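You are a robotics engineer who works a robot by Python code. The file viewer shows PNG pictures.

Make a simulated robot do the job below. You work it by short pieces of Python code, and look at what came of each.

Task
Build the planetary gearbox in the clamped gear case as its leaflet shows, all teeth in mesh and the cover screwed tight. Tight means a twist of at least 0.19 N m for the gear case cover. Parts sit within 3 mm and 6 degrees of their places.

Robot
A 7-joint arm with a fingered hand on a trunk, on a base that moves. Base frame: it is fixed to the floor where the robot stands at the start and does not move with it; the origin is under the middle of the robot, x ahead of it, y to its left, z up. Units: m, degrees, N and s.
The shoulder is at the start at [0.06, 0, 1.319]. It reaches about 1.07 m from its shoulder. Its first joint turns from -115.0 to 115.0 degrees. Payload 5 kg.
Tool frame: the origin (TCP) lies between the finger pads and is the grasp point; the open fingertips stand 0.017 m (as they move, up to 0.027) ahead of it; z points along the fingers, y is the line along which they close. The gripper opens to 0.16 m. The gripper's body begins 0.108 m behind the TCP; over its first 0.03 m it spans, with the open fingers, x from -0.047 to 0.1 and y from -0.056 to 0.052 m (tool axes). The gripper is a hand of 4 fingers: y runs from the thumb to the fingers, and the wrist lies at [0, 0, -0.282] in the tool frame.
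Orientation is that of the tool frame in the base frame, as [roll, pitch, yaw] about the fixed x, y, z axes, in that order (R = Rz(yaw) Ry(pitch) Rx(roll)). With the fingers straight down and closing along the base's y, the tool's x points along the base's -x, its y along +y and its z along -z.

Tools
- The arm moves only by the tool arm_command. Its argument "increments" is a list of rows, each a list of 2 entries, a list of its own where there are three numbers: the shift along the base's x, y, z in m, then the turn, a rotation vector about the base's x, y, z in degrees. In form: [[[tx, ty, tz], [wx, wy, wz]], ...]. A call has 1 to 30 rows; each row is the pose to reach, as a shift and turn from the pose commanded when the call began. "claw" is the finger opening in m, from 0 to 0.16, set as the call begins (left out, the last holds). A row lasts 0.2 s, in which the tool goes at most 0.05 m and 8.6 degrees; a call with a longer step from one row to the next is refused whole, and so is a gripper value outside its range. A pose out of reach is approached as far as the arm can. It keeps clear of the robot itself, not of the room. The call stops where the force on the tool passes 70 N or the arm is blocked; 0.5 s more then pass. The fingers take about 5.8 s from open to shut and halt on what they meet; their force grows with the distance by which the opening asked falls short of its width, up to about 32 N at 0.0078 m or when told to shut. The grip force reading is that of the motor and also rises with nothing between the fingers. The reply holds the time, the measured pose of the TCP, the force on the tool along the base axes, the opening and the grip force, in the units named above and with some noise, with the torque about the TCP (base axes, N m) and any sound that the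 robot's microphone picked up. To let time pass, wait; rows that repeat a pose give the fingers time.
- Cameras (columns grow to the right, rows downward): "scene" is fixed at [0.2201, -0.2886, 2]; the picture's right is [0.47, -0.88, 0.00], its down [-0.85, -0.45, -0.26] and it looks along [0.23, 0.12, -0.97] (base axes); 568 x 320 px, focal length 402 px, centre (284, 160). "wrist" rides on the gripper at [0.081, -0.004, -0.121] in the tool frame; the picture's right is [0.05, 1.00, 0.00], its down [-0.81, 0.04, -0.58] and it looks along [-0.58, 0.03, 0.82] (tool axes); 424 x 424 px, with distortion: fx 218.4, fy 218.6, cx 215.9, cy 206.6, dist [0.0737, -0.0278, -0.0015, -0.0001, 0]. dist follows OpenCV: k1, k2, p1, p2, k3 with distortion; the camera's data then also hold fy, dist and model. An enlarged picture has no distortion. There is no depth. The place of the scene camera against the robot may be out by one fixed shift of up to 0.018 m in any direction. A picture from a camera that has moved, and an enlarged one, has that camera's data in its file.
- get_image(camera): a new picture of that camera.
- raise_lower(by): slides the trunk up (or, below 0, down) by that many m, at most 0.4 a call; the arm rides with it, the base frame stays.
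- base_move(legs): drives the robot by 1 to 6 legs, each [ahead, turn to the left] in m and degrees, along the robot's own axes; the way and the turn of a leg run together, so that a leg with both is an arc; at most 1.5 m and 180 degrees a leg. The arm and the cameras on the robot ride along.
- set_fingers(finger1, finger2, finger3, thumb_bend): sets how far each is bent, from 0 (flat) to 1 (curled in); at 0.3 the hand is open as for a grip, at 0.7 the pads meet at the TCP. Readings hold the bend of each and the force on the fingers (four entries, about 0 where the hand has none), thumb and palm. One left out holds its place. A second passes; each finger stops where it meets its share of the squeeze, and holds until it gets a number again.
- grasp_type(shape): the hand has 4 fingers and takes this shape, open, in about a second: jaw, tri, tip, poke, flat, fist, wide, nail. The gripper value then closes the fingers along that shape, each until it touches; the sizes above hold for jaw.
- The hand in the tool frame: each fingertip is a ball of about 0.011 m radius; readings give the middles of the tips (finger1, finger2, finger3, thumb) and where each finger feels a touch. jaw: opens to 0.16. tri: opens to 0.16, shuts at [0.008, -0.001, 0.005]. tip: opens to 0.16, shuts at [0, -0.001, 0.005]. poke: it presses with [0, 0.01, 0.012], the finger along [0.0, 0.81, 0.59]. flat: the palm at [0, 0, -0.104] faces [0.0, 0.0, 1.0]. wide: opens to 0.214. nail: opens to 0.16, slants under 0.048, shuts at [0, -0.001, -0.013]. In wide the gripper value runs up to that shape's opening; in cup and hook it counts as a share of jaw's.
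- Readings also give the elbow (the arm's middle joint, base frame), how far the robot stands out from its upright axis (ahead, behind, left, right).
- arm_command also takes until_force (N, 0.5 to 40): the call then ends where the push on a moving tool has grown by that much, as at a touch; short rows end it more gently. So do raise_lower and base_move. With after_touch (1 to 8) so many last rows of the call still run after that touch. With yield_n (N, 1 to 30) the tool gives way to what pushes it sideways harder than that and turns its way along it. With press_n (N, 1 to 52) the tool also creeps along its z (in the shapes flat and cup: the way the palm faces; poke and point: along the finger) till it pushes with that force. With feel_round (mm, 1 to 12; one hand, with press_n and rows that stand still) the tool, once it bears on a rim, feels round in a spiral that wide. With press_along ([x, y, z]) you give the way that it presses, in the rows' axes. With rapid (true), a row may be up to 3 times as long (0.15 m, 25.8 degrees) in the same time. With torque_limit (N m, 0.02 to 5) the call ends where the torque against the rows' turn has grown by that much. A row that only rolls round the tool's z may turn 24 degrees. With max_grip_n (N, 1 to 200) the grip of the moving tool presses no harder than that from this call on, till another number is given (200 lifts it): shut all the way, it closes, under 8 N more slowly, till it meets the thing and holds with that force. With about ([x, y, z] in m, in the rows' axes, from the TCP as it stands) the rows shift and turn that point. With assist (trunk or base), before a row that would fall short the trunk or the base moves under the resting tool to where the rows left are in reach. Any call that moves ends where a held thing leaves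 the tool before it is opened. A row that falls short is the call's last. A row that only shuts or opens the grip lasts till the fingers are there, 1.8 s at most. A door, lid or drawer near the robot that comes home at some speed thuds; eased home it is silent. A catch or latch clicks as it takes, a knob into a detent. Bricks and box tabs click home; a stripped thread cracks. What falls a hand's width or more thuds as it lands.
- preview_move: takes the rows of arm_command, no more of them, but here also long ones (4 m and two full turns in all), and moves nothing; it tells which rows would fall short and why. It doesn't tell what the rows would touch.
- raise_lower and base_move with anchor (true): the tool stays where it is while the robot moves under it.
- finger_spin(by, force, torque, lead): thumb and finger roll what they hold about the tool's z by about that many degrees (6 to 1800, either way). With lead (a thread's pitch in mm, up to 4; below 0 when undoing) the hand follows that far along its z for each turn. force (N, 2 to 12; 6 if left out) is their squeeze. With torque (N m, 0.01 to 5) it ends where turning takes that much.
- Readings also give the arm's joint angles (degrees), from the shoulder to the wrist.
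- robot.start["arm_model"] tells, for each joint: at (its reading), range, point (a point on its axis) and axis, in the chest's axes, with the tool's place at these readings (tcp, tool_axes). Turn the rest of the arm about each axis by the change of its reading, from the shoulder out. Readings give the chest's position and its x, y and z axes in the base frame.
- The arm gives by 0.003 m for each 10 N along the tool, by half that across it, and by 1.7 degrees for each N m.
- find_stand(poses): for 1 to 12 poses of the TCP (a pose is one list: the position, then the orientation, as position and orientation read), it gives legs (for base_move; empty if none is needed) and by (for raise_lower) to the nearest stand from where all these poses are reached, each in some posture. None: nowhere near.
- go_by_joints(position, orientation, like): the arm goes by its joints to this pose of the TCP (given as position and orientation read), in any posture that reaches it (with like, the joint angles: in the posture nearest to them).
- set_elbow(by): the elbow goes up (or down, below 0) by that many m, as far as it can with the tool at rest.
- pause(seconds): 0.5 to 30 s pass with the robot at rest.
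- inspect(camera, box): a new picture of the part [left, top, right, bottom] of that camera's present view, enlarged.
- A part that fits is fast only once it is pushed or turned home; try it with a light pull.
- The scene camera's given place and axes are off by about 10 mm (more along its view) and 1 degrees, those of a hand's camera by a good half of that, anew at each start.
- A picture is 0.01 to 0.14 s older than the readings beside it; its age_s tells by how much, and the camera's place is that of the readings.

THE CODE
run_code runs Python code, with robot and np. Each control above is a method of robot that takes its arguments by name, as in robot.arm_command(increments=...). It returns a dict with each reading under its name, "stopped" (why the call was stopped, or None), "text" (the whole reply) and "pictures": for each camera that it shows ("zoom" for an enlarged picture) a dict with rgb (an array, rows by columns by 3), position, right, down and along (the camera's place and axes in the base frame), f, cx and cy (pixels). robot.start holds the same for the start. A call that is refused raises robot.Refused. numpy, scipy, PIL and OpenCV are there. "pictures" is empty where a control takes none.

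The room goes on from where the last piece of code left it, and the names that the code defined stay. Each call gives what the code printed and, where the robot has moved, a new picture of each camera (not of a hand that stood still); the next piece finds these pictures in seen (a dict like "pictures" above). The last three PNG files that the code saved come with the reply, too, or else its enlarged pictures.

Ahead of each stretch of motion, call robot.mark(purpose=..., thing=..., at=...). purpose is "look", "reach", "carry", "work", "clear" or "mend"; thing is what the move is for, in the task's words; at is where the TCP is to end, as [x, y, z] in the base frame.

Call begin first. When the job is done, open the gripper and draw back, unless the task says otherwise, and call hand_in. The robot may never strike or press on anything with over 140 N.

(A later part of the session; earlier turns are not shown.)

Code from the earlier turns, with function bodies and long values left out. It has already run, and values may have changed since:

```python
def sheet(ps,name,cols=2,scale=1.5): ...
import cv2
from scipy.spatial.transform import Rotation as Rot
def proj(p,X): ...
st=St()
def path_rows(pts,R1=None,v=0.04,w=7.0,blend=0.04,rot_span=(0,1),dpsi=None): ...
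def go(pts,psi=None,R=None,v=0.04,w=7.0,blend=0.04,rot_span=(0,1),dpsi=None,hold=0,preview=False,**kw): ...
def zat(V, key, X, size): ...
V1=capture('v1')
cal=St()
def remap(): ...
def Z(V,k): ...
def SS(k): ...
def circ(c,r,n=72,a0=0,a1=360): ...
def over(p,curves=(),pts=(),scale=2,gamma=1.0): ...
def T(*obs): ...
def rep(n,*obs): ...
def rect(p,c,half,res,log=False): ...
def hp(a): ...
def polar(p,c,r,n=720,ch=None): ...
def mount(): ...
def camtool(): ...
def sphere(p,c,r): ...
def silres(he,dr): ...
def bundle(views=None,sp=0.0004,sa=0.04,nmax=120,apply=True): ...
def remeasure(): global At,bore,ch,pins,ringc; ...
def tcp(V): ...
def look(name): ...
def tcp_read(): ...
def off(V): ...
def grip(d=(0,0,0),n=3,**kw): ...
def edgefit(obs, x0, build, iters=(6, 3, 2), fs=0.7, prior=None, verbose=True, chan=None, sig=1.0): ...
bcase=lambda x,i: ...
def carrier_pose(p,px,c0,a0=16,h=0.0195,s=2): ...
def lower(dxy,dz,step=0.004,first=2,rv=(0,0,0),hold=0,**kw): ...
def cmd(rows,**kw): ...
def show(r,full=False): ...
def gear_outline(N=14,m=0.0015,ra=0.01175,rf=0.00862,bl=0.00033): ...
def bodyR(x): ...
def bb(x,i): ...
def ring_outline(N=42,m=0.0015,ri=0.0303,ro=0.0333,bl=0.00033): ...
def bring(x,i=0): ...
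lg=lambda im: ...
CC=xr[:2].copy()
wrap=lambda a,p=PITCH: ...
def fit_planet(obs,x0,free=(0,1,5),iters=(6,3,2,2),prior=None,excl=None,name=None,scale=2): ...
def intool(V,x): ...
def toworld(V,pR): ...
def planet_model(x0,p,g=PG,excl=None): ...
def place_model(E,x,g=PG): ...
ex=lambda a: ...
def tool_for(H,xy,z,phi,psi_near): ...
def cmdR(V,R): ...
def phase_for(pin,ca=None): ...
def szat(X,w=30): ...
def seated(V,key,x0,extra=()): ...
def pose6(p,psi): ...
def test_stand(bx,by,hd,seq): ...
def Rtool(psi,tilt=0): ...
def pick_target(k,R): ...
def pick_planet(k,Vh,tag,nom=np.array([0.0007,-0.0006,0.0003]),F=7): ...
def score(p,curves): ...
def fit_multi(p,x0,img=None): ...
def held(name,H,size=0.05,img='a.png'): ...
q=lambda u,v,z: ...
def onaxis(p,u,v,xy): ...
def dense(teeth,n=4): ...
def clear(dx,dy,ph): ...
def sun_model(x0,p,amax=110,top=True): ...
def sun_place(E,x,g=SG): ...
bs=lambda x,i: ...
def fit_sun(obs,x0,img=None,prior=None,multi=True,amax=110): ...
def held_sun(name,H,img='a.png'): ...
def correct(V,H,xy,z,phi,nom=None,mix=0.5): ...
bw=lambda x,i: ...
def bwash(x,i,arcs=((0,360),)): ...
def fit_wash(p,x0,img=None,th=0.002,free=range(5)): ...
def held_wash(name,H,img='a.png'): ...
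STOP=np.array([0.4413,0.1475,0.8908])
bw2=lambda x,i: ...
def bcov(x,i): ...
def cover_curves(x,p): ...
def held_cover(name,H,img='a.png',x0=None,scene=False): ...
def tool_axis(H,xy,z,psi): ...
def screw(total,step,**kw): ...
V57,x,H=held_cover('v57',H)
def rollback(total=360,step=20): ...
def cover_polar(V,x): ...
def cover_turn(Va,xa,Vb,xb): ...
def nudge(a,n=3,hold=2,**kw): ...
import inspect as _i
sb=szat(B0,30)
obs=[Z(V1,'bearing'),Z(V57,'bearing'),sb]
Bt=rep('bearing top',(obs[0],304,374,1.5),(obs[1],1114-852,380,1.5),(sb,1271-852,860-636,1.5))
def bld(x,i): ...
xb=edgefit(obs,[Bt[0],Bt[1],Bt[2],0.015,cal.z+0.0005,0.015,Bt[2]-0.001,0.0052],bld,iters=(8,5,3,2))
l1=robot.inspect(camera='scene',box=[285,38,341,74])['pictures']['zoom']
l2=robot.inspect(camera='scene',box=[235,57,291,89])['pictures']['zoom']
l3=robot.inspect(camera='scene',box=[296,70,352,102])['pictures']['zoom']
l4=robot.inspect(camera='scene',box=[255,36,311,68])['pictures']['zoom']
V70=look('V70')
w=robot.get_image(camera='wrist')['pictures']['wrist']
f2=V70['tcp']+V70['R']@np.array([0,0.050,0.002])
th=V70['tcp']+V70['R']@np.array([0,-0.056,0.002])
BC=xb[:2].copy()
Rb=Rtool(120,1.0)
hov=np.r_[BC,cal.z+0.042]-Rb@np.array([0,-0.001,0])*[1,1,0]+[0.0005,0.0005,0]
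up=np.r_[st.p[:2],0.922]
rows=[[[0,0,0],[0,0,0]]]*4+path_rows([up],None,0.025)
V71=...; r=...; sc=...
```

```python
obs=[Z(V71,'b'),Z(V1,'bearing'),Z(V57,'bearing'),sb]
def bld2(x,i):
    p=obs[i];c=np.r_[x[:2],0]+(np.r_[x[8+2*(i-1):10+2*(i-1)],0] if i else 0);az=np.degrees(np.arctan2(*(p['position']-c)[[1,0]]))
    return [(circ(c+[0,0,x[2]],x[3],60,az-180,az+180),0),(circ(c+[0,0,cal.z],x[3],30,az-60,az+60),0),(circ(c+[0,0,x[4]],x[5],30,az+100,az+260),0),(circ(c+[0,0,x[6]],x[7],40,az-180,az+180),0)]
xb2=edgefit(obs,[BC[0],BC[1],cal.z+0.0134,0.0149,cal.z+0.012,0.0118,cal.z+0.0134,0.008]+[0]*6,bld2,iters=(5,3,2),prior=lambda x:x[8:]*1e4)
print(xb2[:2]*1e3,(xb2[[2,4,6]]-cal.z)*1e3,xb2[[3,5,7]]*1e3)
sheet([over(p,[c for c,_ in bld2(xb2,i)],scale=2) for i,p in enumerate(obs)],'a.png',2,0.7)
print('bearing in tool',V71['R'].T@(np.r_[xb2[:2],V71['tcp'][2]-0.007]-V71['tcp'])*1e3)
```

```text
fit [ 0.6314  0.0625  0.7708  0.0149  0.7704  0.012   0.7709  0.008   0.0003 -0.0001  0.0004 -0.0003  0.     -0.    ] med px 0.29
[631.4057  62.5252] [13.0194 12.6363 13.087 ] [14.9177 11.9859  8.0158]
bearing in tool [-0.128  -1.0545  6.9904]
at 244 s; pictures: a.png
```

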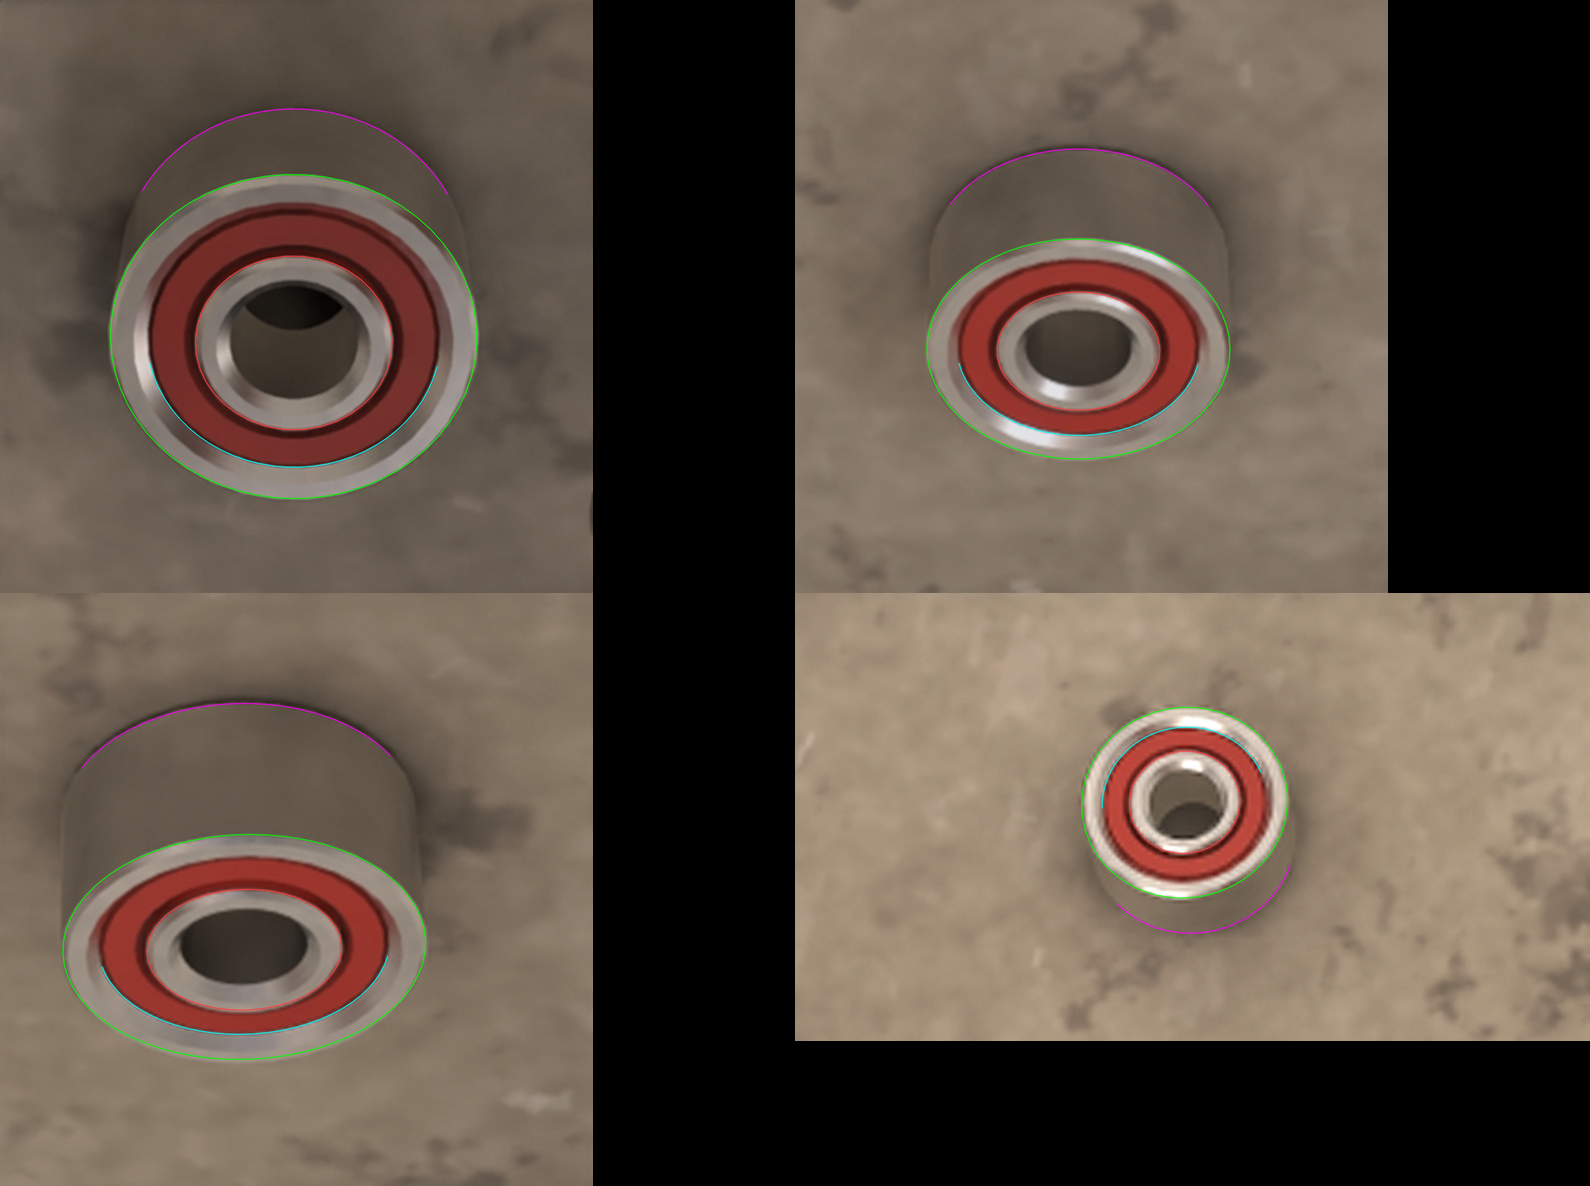

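```python
zs_=[-0.003,-0.008,-0.013,-0.017,-0.0195,-0.0208,-0.0216,-0.0223,-0.023]
r=cmd([[[0,0,z],[0,0,0]] for z in zs_],claw=0.037,until_force=2.0);show(r)
V72=look('V72');zat(V72,'B',np.r_[BC,cal.z+0.012],0.09)
print('h',(V72['tcp'][2]-cal.z)*1e3,'bearing in tool',V72['R'].T@(np.r_[xb2[:2],cal.z+0.013]-V72['tcp'])*1e3)
sheet([Z(V72,'B')],'a.png',1,2)
```

```text
{'stopped': "stopped in row 8: the force on the tool changed by as much as was asked; the commanded pose now lies on the row's line, as far along as the tool got", 't': 246.3, 'position': [0.6317, 0.0639, 0.7793], 'orientation': [179.4, -0.3, -59.5], 'ft_force': [0.5, 0.4, 0.6], 'moment': [0.04, -0.01, -0.01], 'grip_width': 0.036, 'finger_force': 0.1, 'finger forces': [0.0, 0.0, 0.1, 0.0, 0.7, 0.1], 'fingertips': [[0.0302, 0.1251, -0.0152], [-0.0005, 0.0292, 0.0071], [-0.0294, 0.1252, -0.0147], [0.0003, -0.031, 0.0038]], 'touch': [None, None, None, [-0.0049, -0.0344, 0.0187]], 'joint angles': [2.4, 84.8, -32.5, 63.7, 35.3, 51.9, 98.2], "joints allow a turn about the tool's z of": [90.0, -320.0], 'stops so far': 1, 'stopped in row 8': "the force on the tool changed by as much as was asked; the commanded pose now lies on the row's line, as far along as the tool got"}
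V72 n 154 156 med mm 0.046 vs reading mm [ 1.0619 -1.0199  0.182 ] deg [0.0705 0.0607 0.109 ]
  tcp [0.631  0.0616 0.7791] psi 120.39 zaxis tilt deg [-0.3314 -0.4182] cmd-tcp mm [0.019  0.7187 0.2497]
h 21.24673439709923 bearing in tool [-0.5928 -0.843   8.2378]
at 246 s; pictures: scene, wrist, a.png
```

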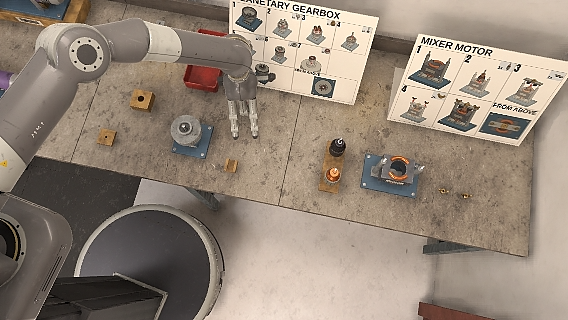

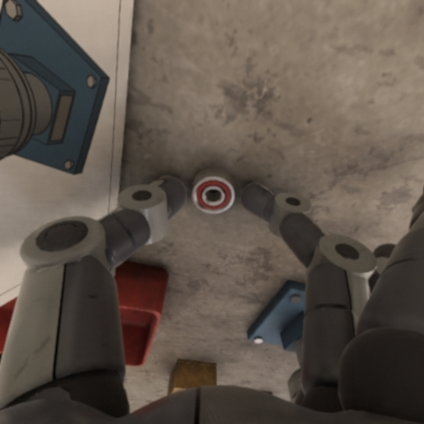

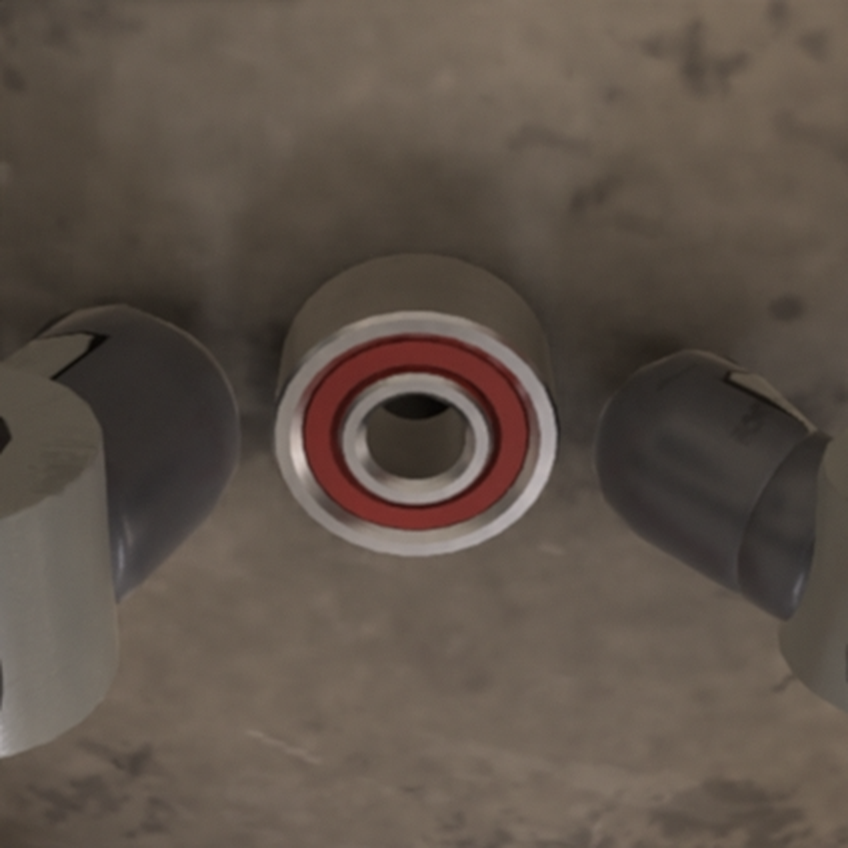

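```python
d=V72['R']@np.array([-0.0005,0,0])+[0,0,0.0001]
r=grip(d,3,claw=0,max_grip_n=7)
def bcirc(x,z,rad,n=60,a0=0,a1=360):
    return x[:3]+circ([0,0,z],rad,n,a0,a1)@Rot.from_rotvec([x[3],x[4],0],degrees=True).as_matrix().T
def fit_bearing(ps,x0,bottom=True,outer=True,inner=(-180,180),iters=(8,5,3,2),prior=None):
    def b(x,i):
        az=np.degrees(np.arctan2(*(ps[i]['position']-x[:3])[[1,0]]))
        L=[(bcirc(x,0.01309,0.00802,40,az+inner[0],az+inner[1]),0),(bcirc(x,0.01264,0.01199,30,az+100,az+260),0)]
        if outer: L+=[(bcirc(x,0.01302,0.01492,30,az-65,az+65),0),(bcirc(x,0.01302,0.01492,30,az+120,az+240),0)]
        if bottom: L+=[(bcirc(x,0,0.01492,30,az-60,az+60),0)]
        return L
    x=edgefit(ps,np.array(x0[:5]),b,iters=iters,prior=prior,verbose=False)
    return np.r_[x,0],[over(p,[c for c,_ in b(x,i)],scale=2) for i,p in enumerate(ps)]
V73=look('V73');zat(V73,'b',np.r_[BC,cal.z+0.010],0.055)
xB,im=fit_bearing([Z(V73,'b')],np.r_[xb2[:2],cal.z,0,0])
print(xB,(xB[2]-cal.z)*1e3,intool(V73,xB)[0]*1e3)
sheet(im,'a.png',1,1)
```

```text
{'stopped': None, 't': 248.0, 'position': [0.6313, 0.0622, 0.7796], 'orientation': [179.4, -0.3, -59.5], 'ft_force': [-0.3, -0.8, 0.0], 'mean force': [-0.36, 0.16, 0.1], 'moment': [0.01, 0.01, 0.03], 'grip_width': 0.0244, 'finger_force': 6.8, 'finger forces': [0.1, 5.9, 0.1, 0.0, 5.8, 0.1], 'fingertips': [[0.0303, 0.1047, 0.0002], [0.0, 0.0217, 0.0056], [-0.0301, 0.1034, 0.0003], [0.0002, -0.0257, 0.0039]], 'touch': [None, [0.0013, 0.0142, 0.0062], None, [-0.0012, -0.0162, 0.0056]], 'joint angles': [2.4, 84.7, -32.5, 63.7, 35.2, 51.9, 98.2], "joints allow a turn about the tool's z of": [90.0, -320.0], 'stops so far': 1}
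V73 n 144 149 med mm 0.049 vs reading mm [ 0.6632 -0.2775  1.0434] deg [-0.0251  0.0594  0.0583]
  tcp [0.6312 0.0616 0.7797] psi 120.39 zaxis tilt deg [-0.3661 -0.4449] cmd-tcp mm [-0.3657  1.1585 -0.3094]
[ 0.6316  0.0625  0.7583 -0.1354  0.6975  0.    ] 0.5379459897826289 [-0.6174 -0.9807 21.3559]
at 248 s; pictures: scene, wrist, a.png
```

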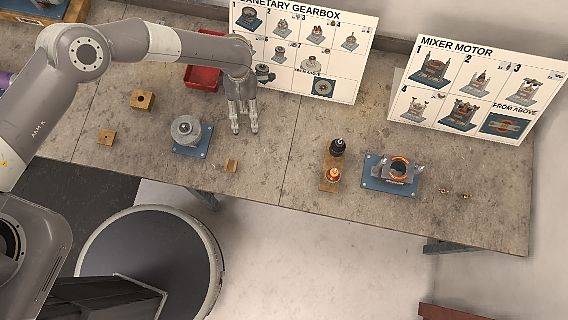

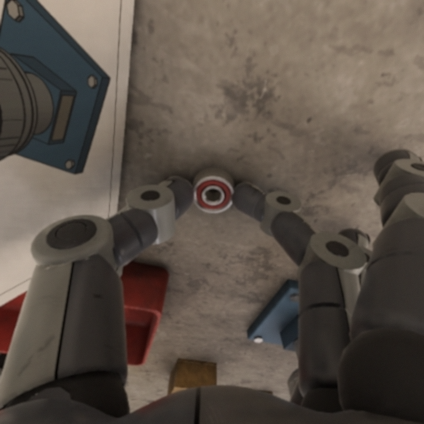

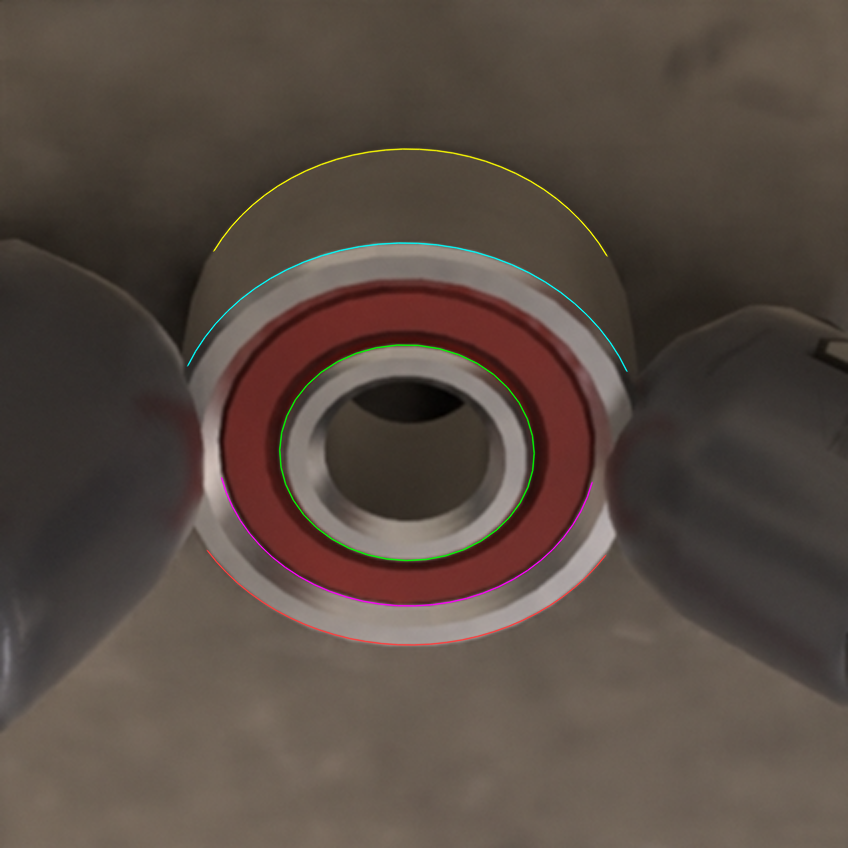

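```python
H0=intool(V73,xB)
robot.mark(purpose='carry',thing='bearing',at=[float(CC[0]),float(CC[1]),0.890])
r=cmd([[[0,0,z],[0,0,0]] for z in (0.002,0.005,0.009)]);show(r)
V74=look('V74');xg=toworld(V74,H0);zat(V74,'b',xg[:3]+[0,0,0.01],0.055)
xB,im=fit_bearing([Z(V74,'b')],xg);H=intool(V74,xB)
print(xB,(xB[2]-cal.z)*1e3,H[0]*1e3)
ims=im
if not r['stopped'] and np.linalg.norm(H[0]-H0[0])<0.0012 and np.linalg.norm(xB[3:5])<4:
    p,R=tool_axis(H,np.array([0.4414,0.1477]),STOP[2]+0.005,120)
    r=go([[st.p[0]-0.01,st.p[1]+0.004,0.93],np.r_[p[:2],0.93]+[0.02,-0.009,0],p+[0.0004,0.0007,0.0002]],R=cmdR(V74,R),v=0.028,blend=0.08,hold=1)
    V75=look('V75');xg=toworld(V75,H);zat(V75,'b',xg[:3]+[0,0,-0.002],0.075)
    xB,im=fit_bearing([Z(V75,'b')],xg);H=intool(V75,xB)
    print(xB,(xB[:3]-STOP)*1e3,H[0]*1e3);ims=ims+im
sheet(ims,'a.png',2,1)
```

```text
{'stopped': None, 't': 249.0, 'position': [0.6306, 0.0633, 0.7886], 'orientation': [179.4, -0.3, -59.5], 'ft_force': [-0.5, 0.2, -0.5], 'moment': [-0.01, -0.01, -0.02], 'grip_width': 0.0244, 'finger_force': 6.9, 'finger forces': [0.0, 5.9, 0.0, 0.1, 5.7, 0.1], 'fingertips': [[0.0294, 0.0981, 0.0036], [0.0, 0.0217, 0.0056], [-0.0299, 0.0977, 0.0041], [0.0002, -0.0257, 0.0039]], 'touch': [None, [0.0011, 0.0135, 0.0061], None, [-0.0013, -0.016, 0.0054]], 'joint angles': [2.1, 83.6, -32.6, 64.7, 35.0, 52.2, 97.9], "joints allow a turn about the tool's z of": [90.0, -320.0], 'stops so far': 1}
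V74 n 152 156 med mm 0.045 vs reading mm [ 1.7909 -0.9825  1.0276] deg [0.0348 0.0712 0.0648]
  tcp [0.6317 0.0616 0.7887] psi 120.38 zaxis tilt deg [-0.2898 -0.4445] cmd-tcp mm [-0.8684  1.1565 -0.3334]
[ 0.6321  0.0625  0.7674 -0.1596  0.5767  0.    ] 9.566500979914071 [-0.6094 -0.9896 21.3519]
{'stopped': None, 't': 252.4, 'position': [0.4409, 0.1474, 0.9177], 'orientation': [179.6, -0.4, -60.0], 'ft_force': [0.4, -0.6, -1.1], 'moment': [0.04, -0.01, 0.01], 'grip_width': 0.0244, 'finger_force': 6.9, 'finger forces': [0.0, 5.9, 0.0, 0.1, 5.8, 0.0], 'fingertips': [[0.0294, 0.0981, 0.0036], [0.0, 0.0217, 0.0056], [-0.0299, 0.0977, 0.0041], [0.0002, -0.0257, 0.0039]], 'touch': [None, [0.0015, 0.0136, 0.0065], None, [-0.0011, -0.0156, 0.0061]], 'joint angles': [-10.5, 50.4, -28.9, 118.3, 48.6, 30.1, 87.5], "joints allow a turn about the tool's z of": [110.0, -360.0], 'stops so far': 1}
V75 n 319 357 med mm 0.049 vs reading mm [ 0.169  -1.0258  0.5116] deg [0.0074 0.0031 0.057 ]
  tcp [0.4413 0.1459 0.9171] psi 119.93 zaxis tilt deg [-0.0831 -0.4901] cmd-tcp mm [-0.1634  1.536   0.2576]
[ 0.4419  0.1467  0.8959 -0.2258  0.4039  0.    ] [ 0.5689 -0.7598  5.0666] [-0.5468 -1.0012 21.2211]
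at 252 s; pictures: scene, wrist, a.png
```

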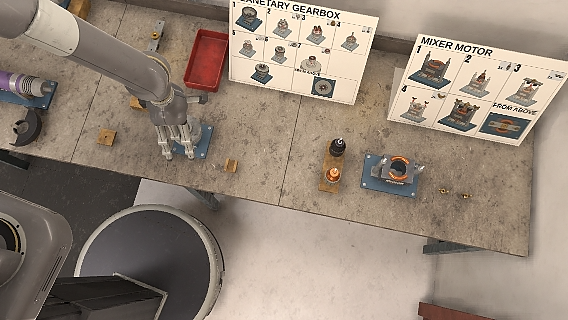

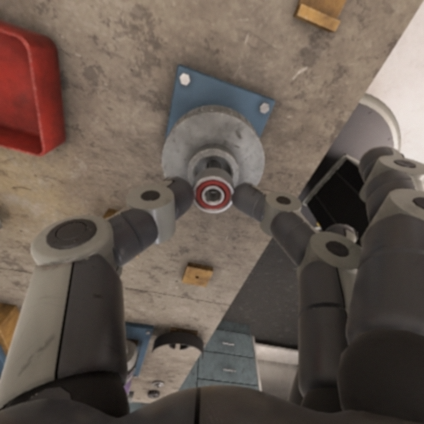

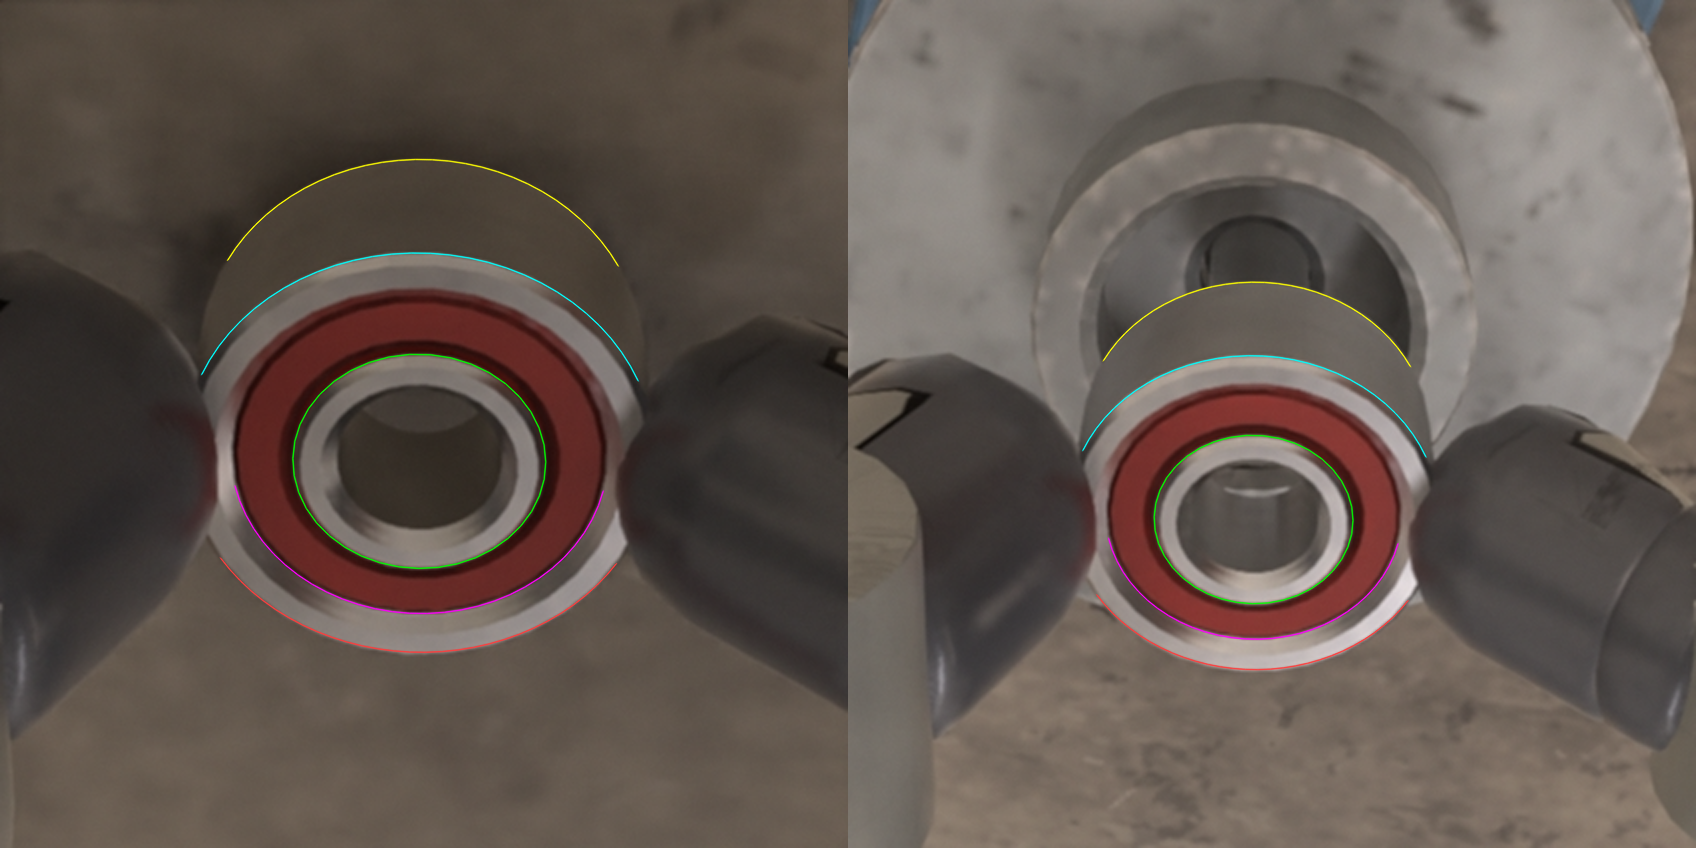

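```python
obs=[Z(V70,'boss'),sc,Z(V75,'b')]
def bp(x,i):
    p=obs[i];c=np.r_[x[:2],0];az=np.degrees(np.arctan2(*(p['position']-c)[[1,0]]))
    a=(az-100,az+100) if i==2 else (az-160,az+160)
    L=[(circ(c+[0,0,x[2]],x[3],60,*a),0),(circ(c+[0,0,x[2]],x[4],60,*a),0)]
    if i<2: L+=[(circ([x[5],x[6],x[7]],x[8],40,az-180,az+180),0)]
    L+=[(circ(c+[0,0,x[9]],x[10],12,az+50,az+100),0),(circ(c+[0,0,x[9]],x[10],12,az-100,az-50),0)]
    return L
S1=rep('shaft top',(obs[0],1011-678,470,1.6),(sc,414,880-678,1.6))
xp=edgefit(obs,[CC[0],CC[1],0.8740,0.0214,0.0167,S1[0],S1[1],S1[2]-0.0015,0.005,0.861,0.007],bp,iters=(5,3,2))
print(xp*1e3)
sheet([over(p,[c for c,_ in bp(xp,i)],scale=2) for i,p in enumerate(obs)],'a.png',2,0.8)
```

```text
shaft top [0.4409 0.1477 0.8903] h 132.47 [0.15 0.15]
fit [0.4414 0.1481 0.8741 0.0215 0.0167 0.4412 0.1478 0.8891 0.005  0.8608 0.0071] med px 0.26
[441.4152 148.1067 874.0735  21.5382  16.6764 441.1598 147.7875 889.1408   4.999  860.7579   7.1379]
at 252 s; pictures: a.png
```

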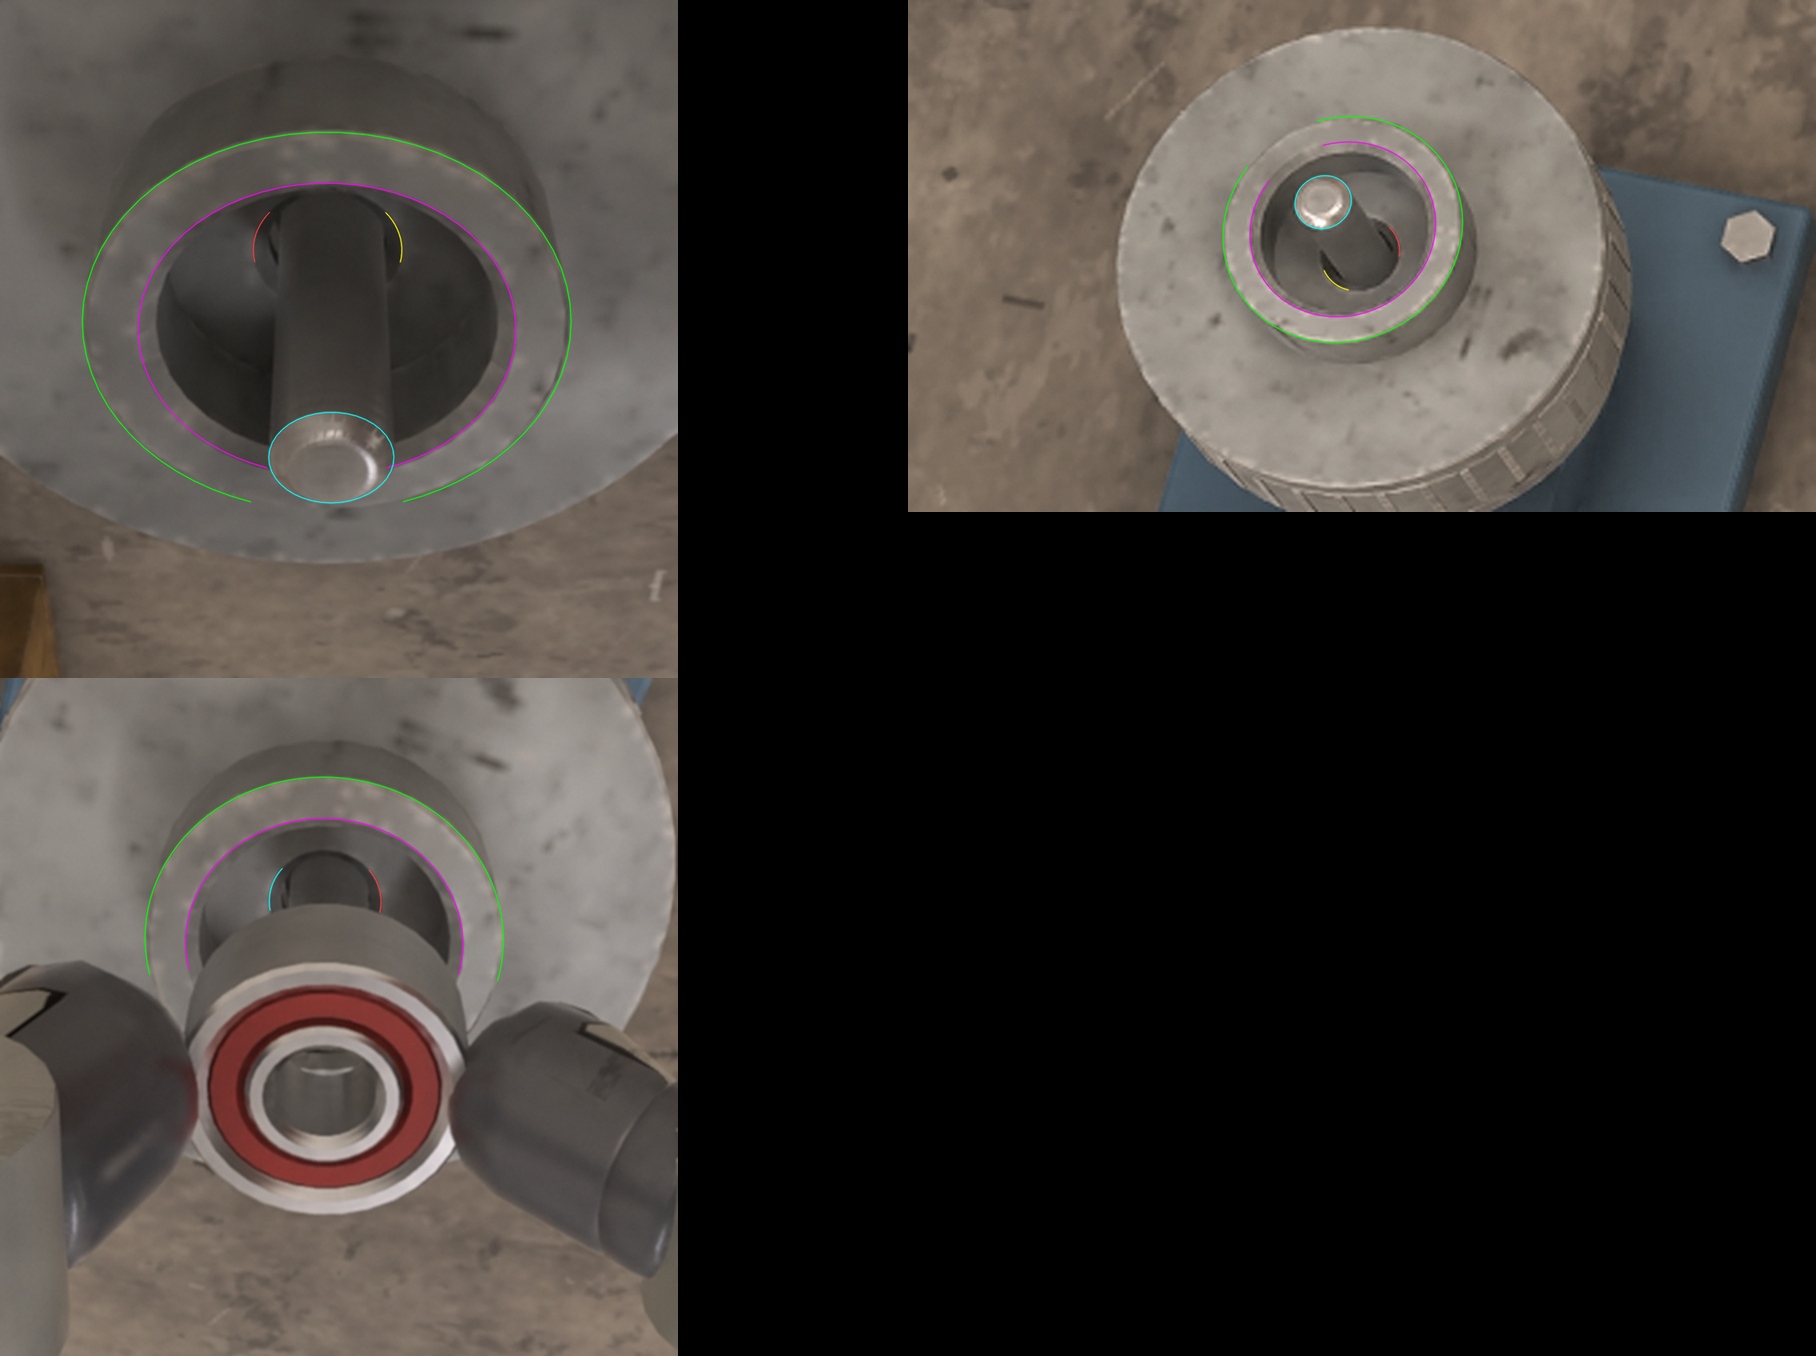

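```python
PC=xp[:2].copy();ZB=xp[2]
zs_=[-0.0015,-0.0035,-0.005,-0.0065,-0.008,-0.010,-0.013,-0.016,-0.019,-0.021,-0.0225,-0.0237,-0.0248,-0.0258]
rows=[[[-0.0002*min(1,(i+1)/2),0.0012*min(1,(i+1)/2),z],[0.15*min(1,(i+1)/2),-0.25*min(1,(i+1)/2),0]] for i,z in enumerate(zs_)]
r=cmd(rows,until_force=3.0);show(r)
V76=look('V76');xg=toworld(V76,H);zat(V76,'b',xg[:3]+[0,0,0.008],0.065)
xB,im=fit_bearing([Z(V76,'b')],xg,bottom=False,inner=(-120,120));H2=intool(V76,xB)
print(xB,(xB[:3]-np.r_[PC,ZB])*1e3,H2[0]*1e3)
sheet(im+[over(Z(V76,'b'))],'a.png',2,1)
```

```text
{'stopped': "stopped in row 12: the force on the tool changed by as much as was asked; the commanded pose now lies on the row's line, as far along as the tool got", 't': 255.4, 'position': [0.4407, 0.149, 0.8949], 'orientation': [-179.9, -0.4, -60.0], 'ft_force': [0.2, 0.7, 1.0], 'moment': [0.0, 0.04, -0.01], 'grip_width': 0.0244, 'finger_force': 7.3, 'finger forces': [0.0, 7.9, 0.1, 0.1, 5.9, 0.0], 'fingertips': [[0.0294, 0.0981, 0.0036], [0.0, 0.0217, 0.0056], [-0.0299, 0.0977, 0.0041], [0.0002, -0.0257, 0.0039]], 'touch': [None, [0.0017, 0.015, 0.0089], None, [-0.0002, -0.0154, 0.0053]], 'joint angles': [-8.0, 52.6, -25.9, 117.5, 52.4, 27.1, 85.3], "joints allow a turn about the tool's z of": [110.0, -360.0], 'stops so far': 1, 'stopped in row 12': "the force on the tool changed by as much as was asked; the commanded pose now lies on the row's line, as far along as the tool got"}
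V76 n 311 343 med mm 0.051 vs reading mm [ 0.9803 -0.2173  0.3876] deg [ 0.0323 -0.0256  0.0238]
  tcp [0.441  0.147  0.8951] psi 119.93 zaxis tilt deg [ 0.2936 -0.2752] cmd-tcp mm [-0.0639  1.6786 -0.2358]
[0.4405 0.1495 0.8714 0.6321 2.4367 0.    ] [-0.9341  1.4317 -2.7077] [-2.6162 -0.761  23.7546]
at 255 s; pictures: scene, wrist, a.png
```

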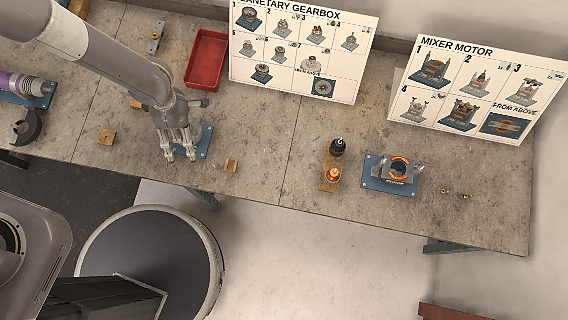

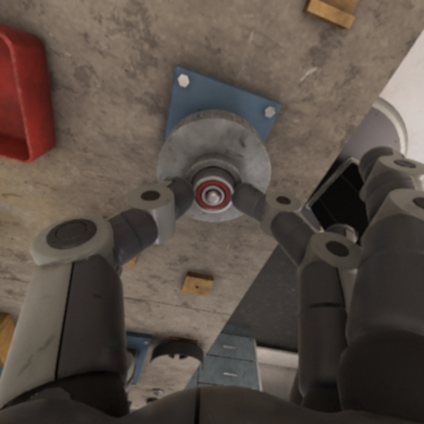

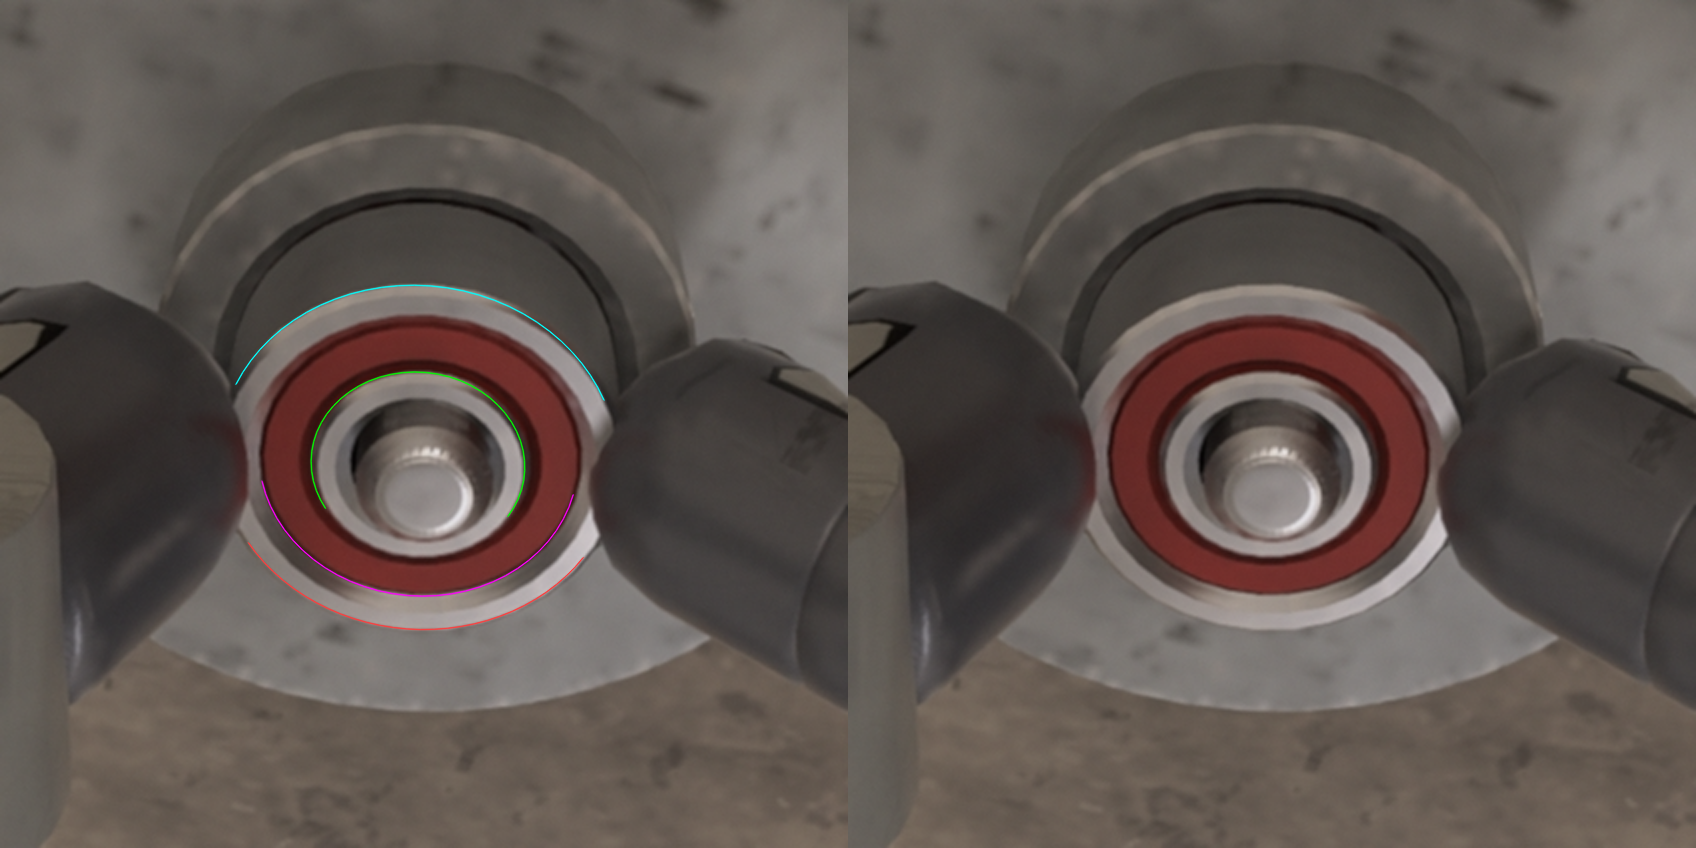

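```python
xg=toworld(V76,H);print((xg[:3]-np.r_[PC,ZB])*1e3,xg[3:5])
xB,im=fit_bearing([Z(V76,'b')],xg,bottom=True,inner=(-180,180),iters=(2,2,1.5),prior=lambda x:np.array([(x[2]-xg[2])*3e3]));H2=intool(V76,xB)
print(xB,(xB[:3]-np.r_[PC,ZB])*1e3,H2[0]*1e3)
sheet(im,'a.png',1,1)
```

```text
[ 0.2937 -0.2295 -0.1599] [-0.0109  0.0272]
[ 0.4416  0.1479  0.8738 -0.1606  0.2795  0.    ] [ 0.2272 -0.2049 -0.2557] [-0.602  -0.9556 21.3164]
at 255 s; pictures: a.png
```

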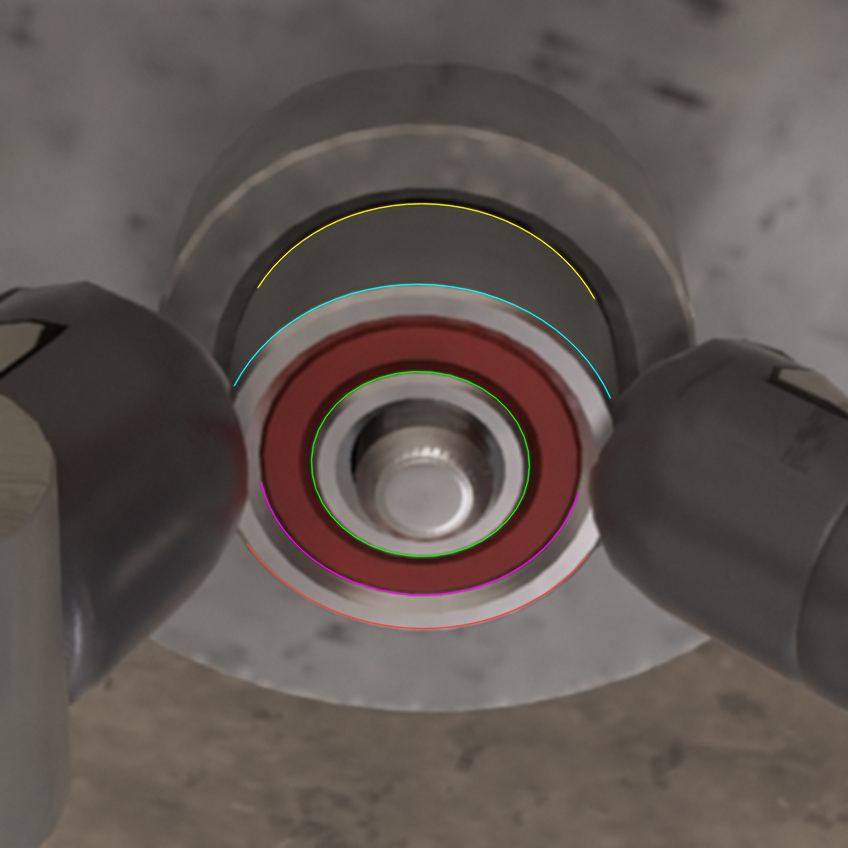

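```python
robot.mark(purpose='clear',thing='bearing',at=[float(a) for a in st.p+[0,0,0.0005]])
r=grip((0,0,0.0005),4,claw=0.033)
V77=look('V77');zat(V77,'b',np.r_[PC,ZB+0.004],0.065)
def bearing_depth(p):
    g=cv2.GaussianBlur(p['rgb'].astype(np.float32),(0,0),1);red=g[...,0]-g[...,1]
    az=np.degrees(np.arctan2(*(p['position']-np.r_[PC,0])[[1,0]]));sc_=[]
    zz=np.arange(-0.016,0.002,0.0002)
    for z in zz:
        uv=(proj(p,circ(np.r_[PC,ZB+z+0.0126],0.0104,60,az-120,az+120))-0.5).astype(np.float32)
        sc_.append(cv2.remap(red,uv[None,:,0],uv[None,:,1],cv2.INTER_LINEAR).mean())
    return zz[np.argmax(sc_)]
z0=bearing_depth(Z(V77,'b'));print('bottom below boss top mm',z0*1e3)
xB,im=fit_bearing([Z(V77,'b')],np.r_[PC,ZB+z0,0,0],bottom=False,inner=(-120,120),iters=(4,2,1.5),prior=lambda x:(x[:2]-PC)*1e4)
print(xB,(xB[:3]-np.r_[PC,ZB])*1e3)
sheet(im+[over(Z(V77,'b'))],'a.png',2,1)
```

```text
{'stopped': None, 't': 256.9, 'position': [0.4398, 0.1481, 0.8962], 'orientation': [-179.8, -0.4, -60.0], 'ft_force': [0.5, 1.0, -0.4], 'mean force': [0.07, 0.13, 0.58], 'moment': [0.04, 0.02, 0.01], 'grip_width': 0.0317, 'finger_force': 0.1, 'finger forces': [0.1, 0.0, 0.0, 0.0, 0.1, 0.1], 'fingertips': [[0.0302, 0.1226, -0.0141], [0.0003, 0.0272, 0.0063], [-0.03, 0.1251, -0.0148], [-0.0003, -0.0288, 0.0038]], 'joint angles': [-8.0, 52.4, -25.9, 117.6, 52.3, 27.2, 85.3], "joints allow a turn about the tool's z of": [110.0, -360.0], 'stops so far': 1}
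V77 n 308 346 med mm 0.050 vs reading mm [ 0.1442 -1.1426  0.8233] deg [ 0.0219 -0.0443  0.0672]
  tcp [0.4411 0.1471 0.8961] psi 119.92 zaxis tilt deg [ 0.3324 -0.2458] cmd-tcp mm [-0.1221  1.6324 -0.6769]
bottom below boss top mm -13.000000000000018
[ 0.4414  0.1482  0.8611 -0.1045  0.16    0.    ] [  0.0191   0.1404 -12.9592]
at 257 s; pictures: scene, wrist, a.png
```

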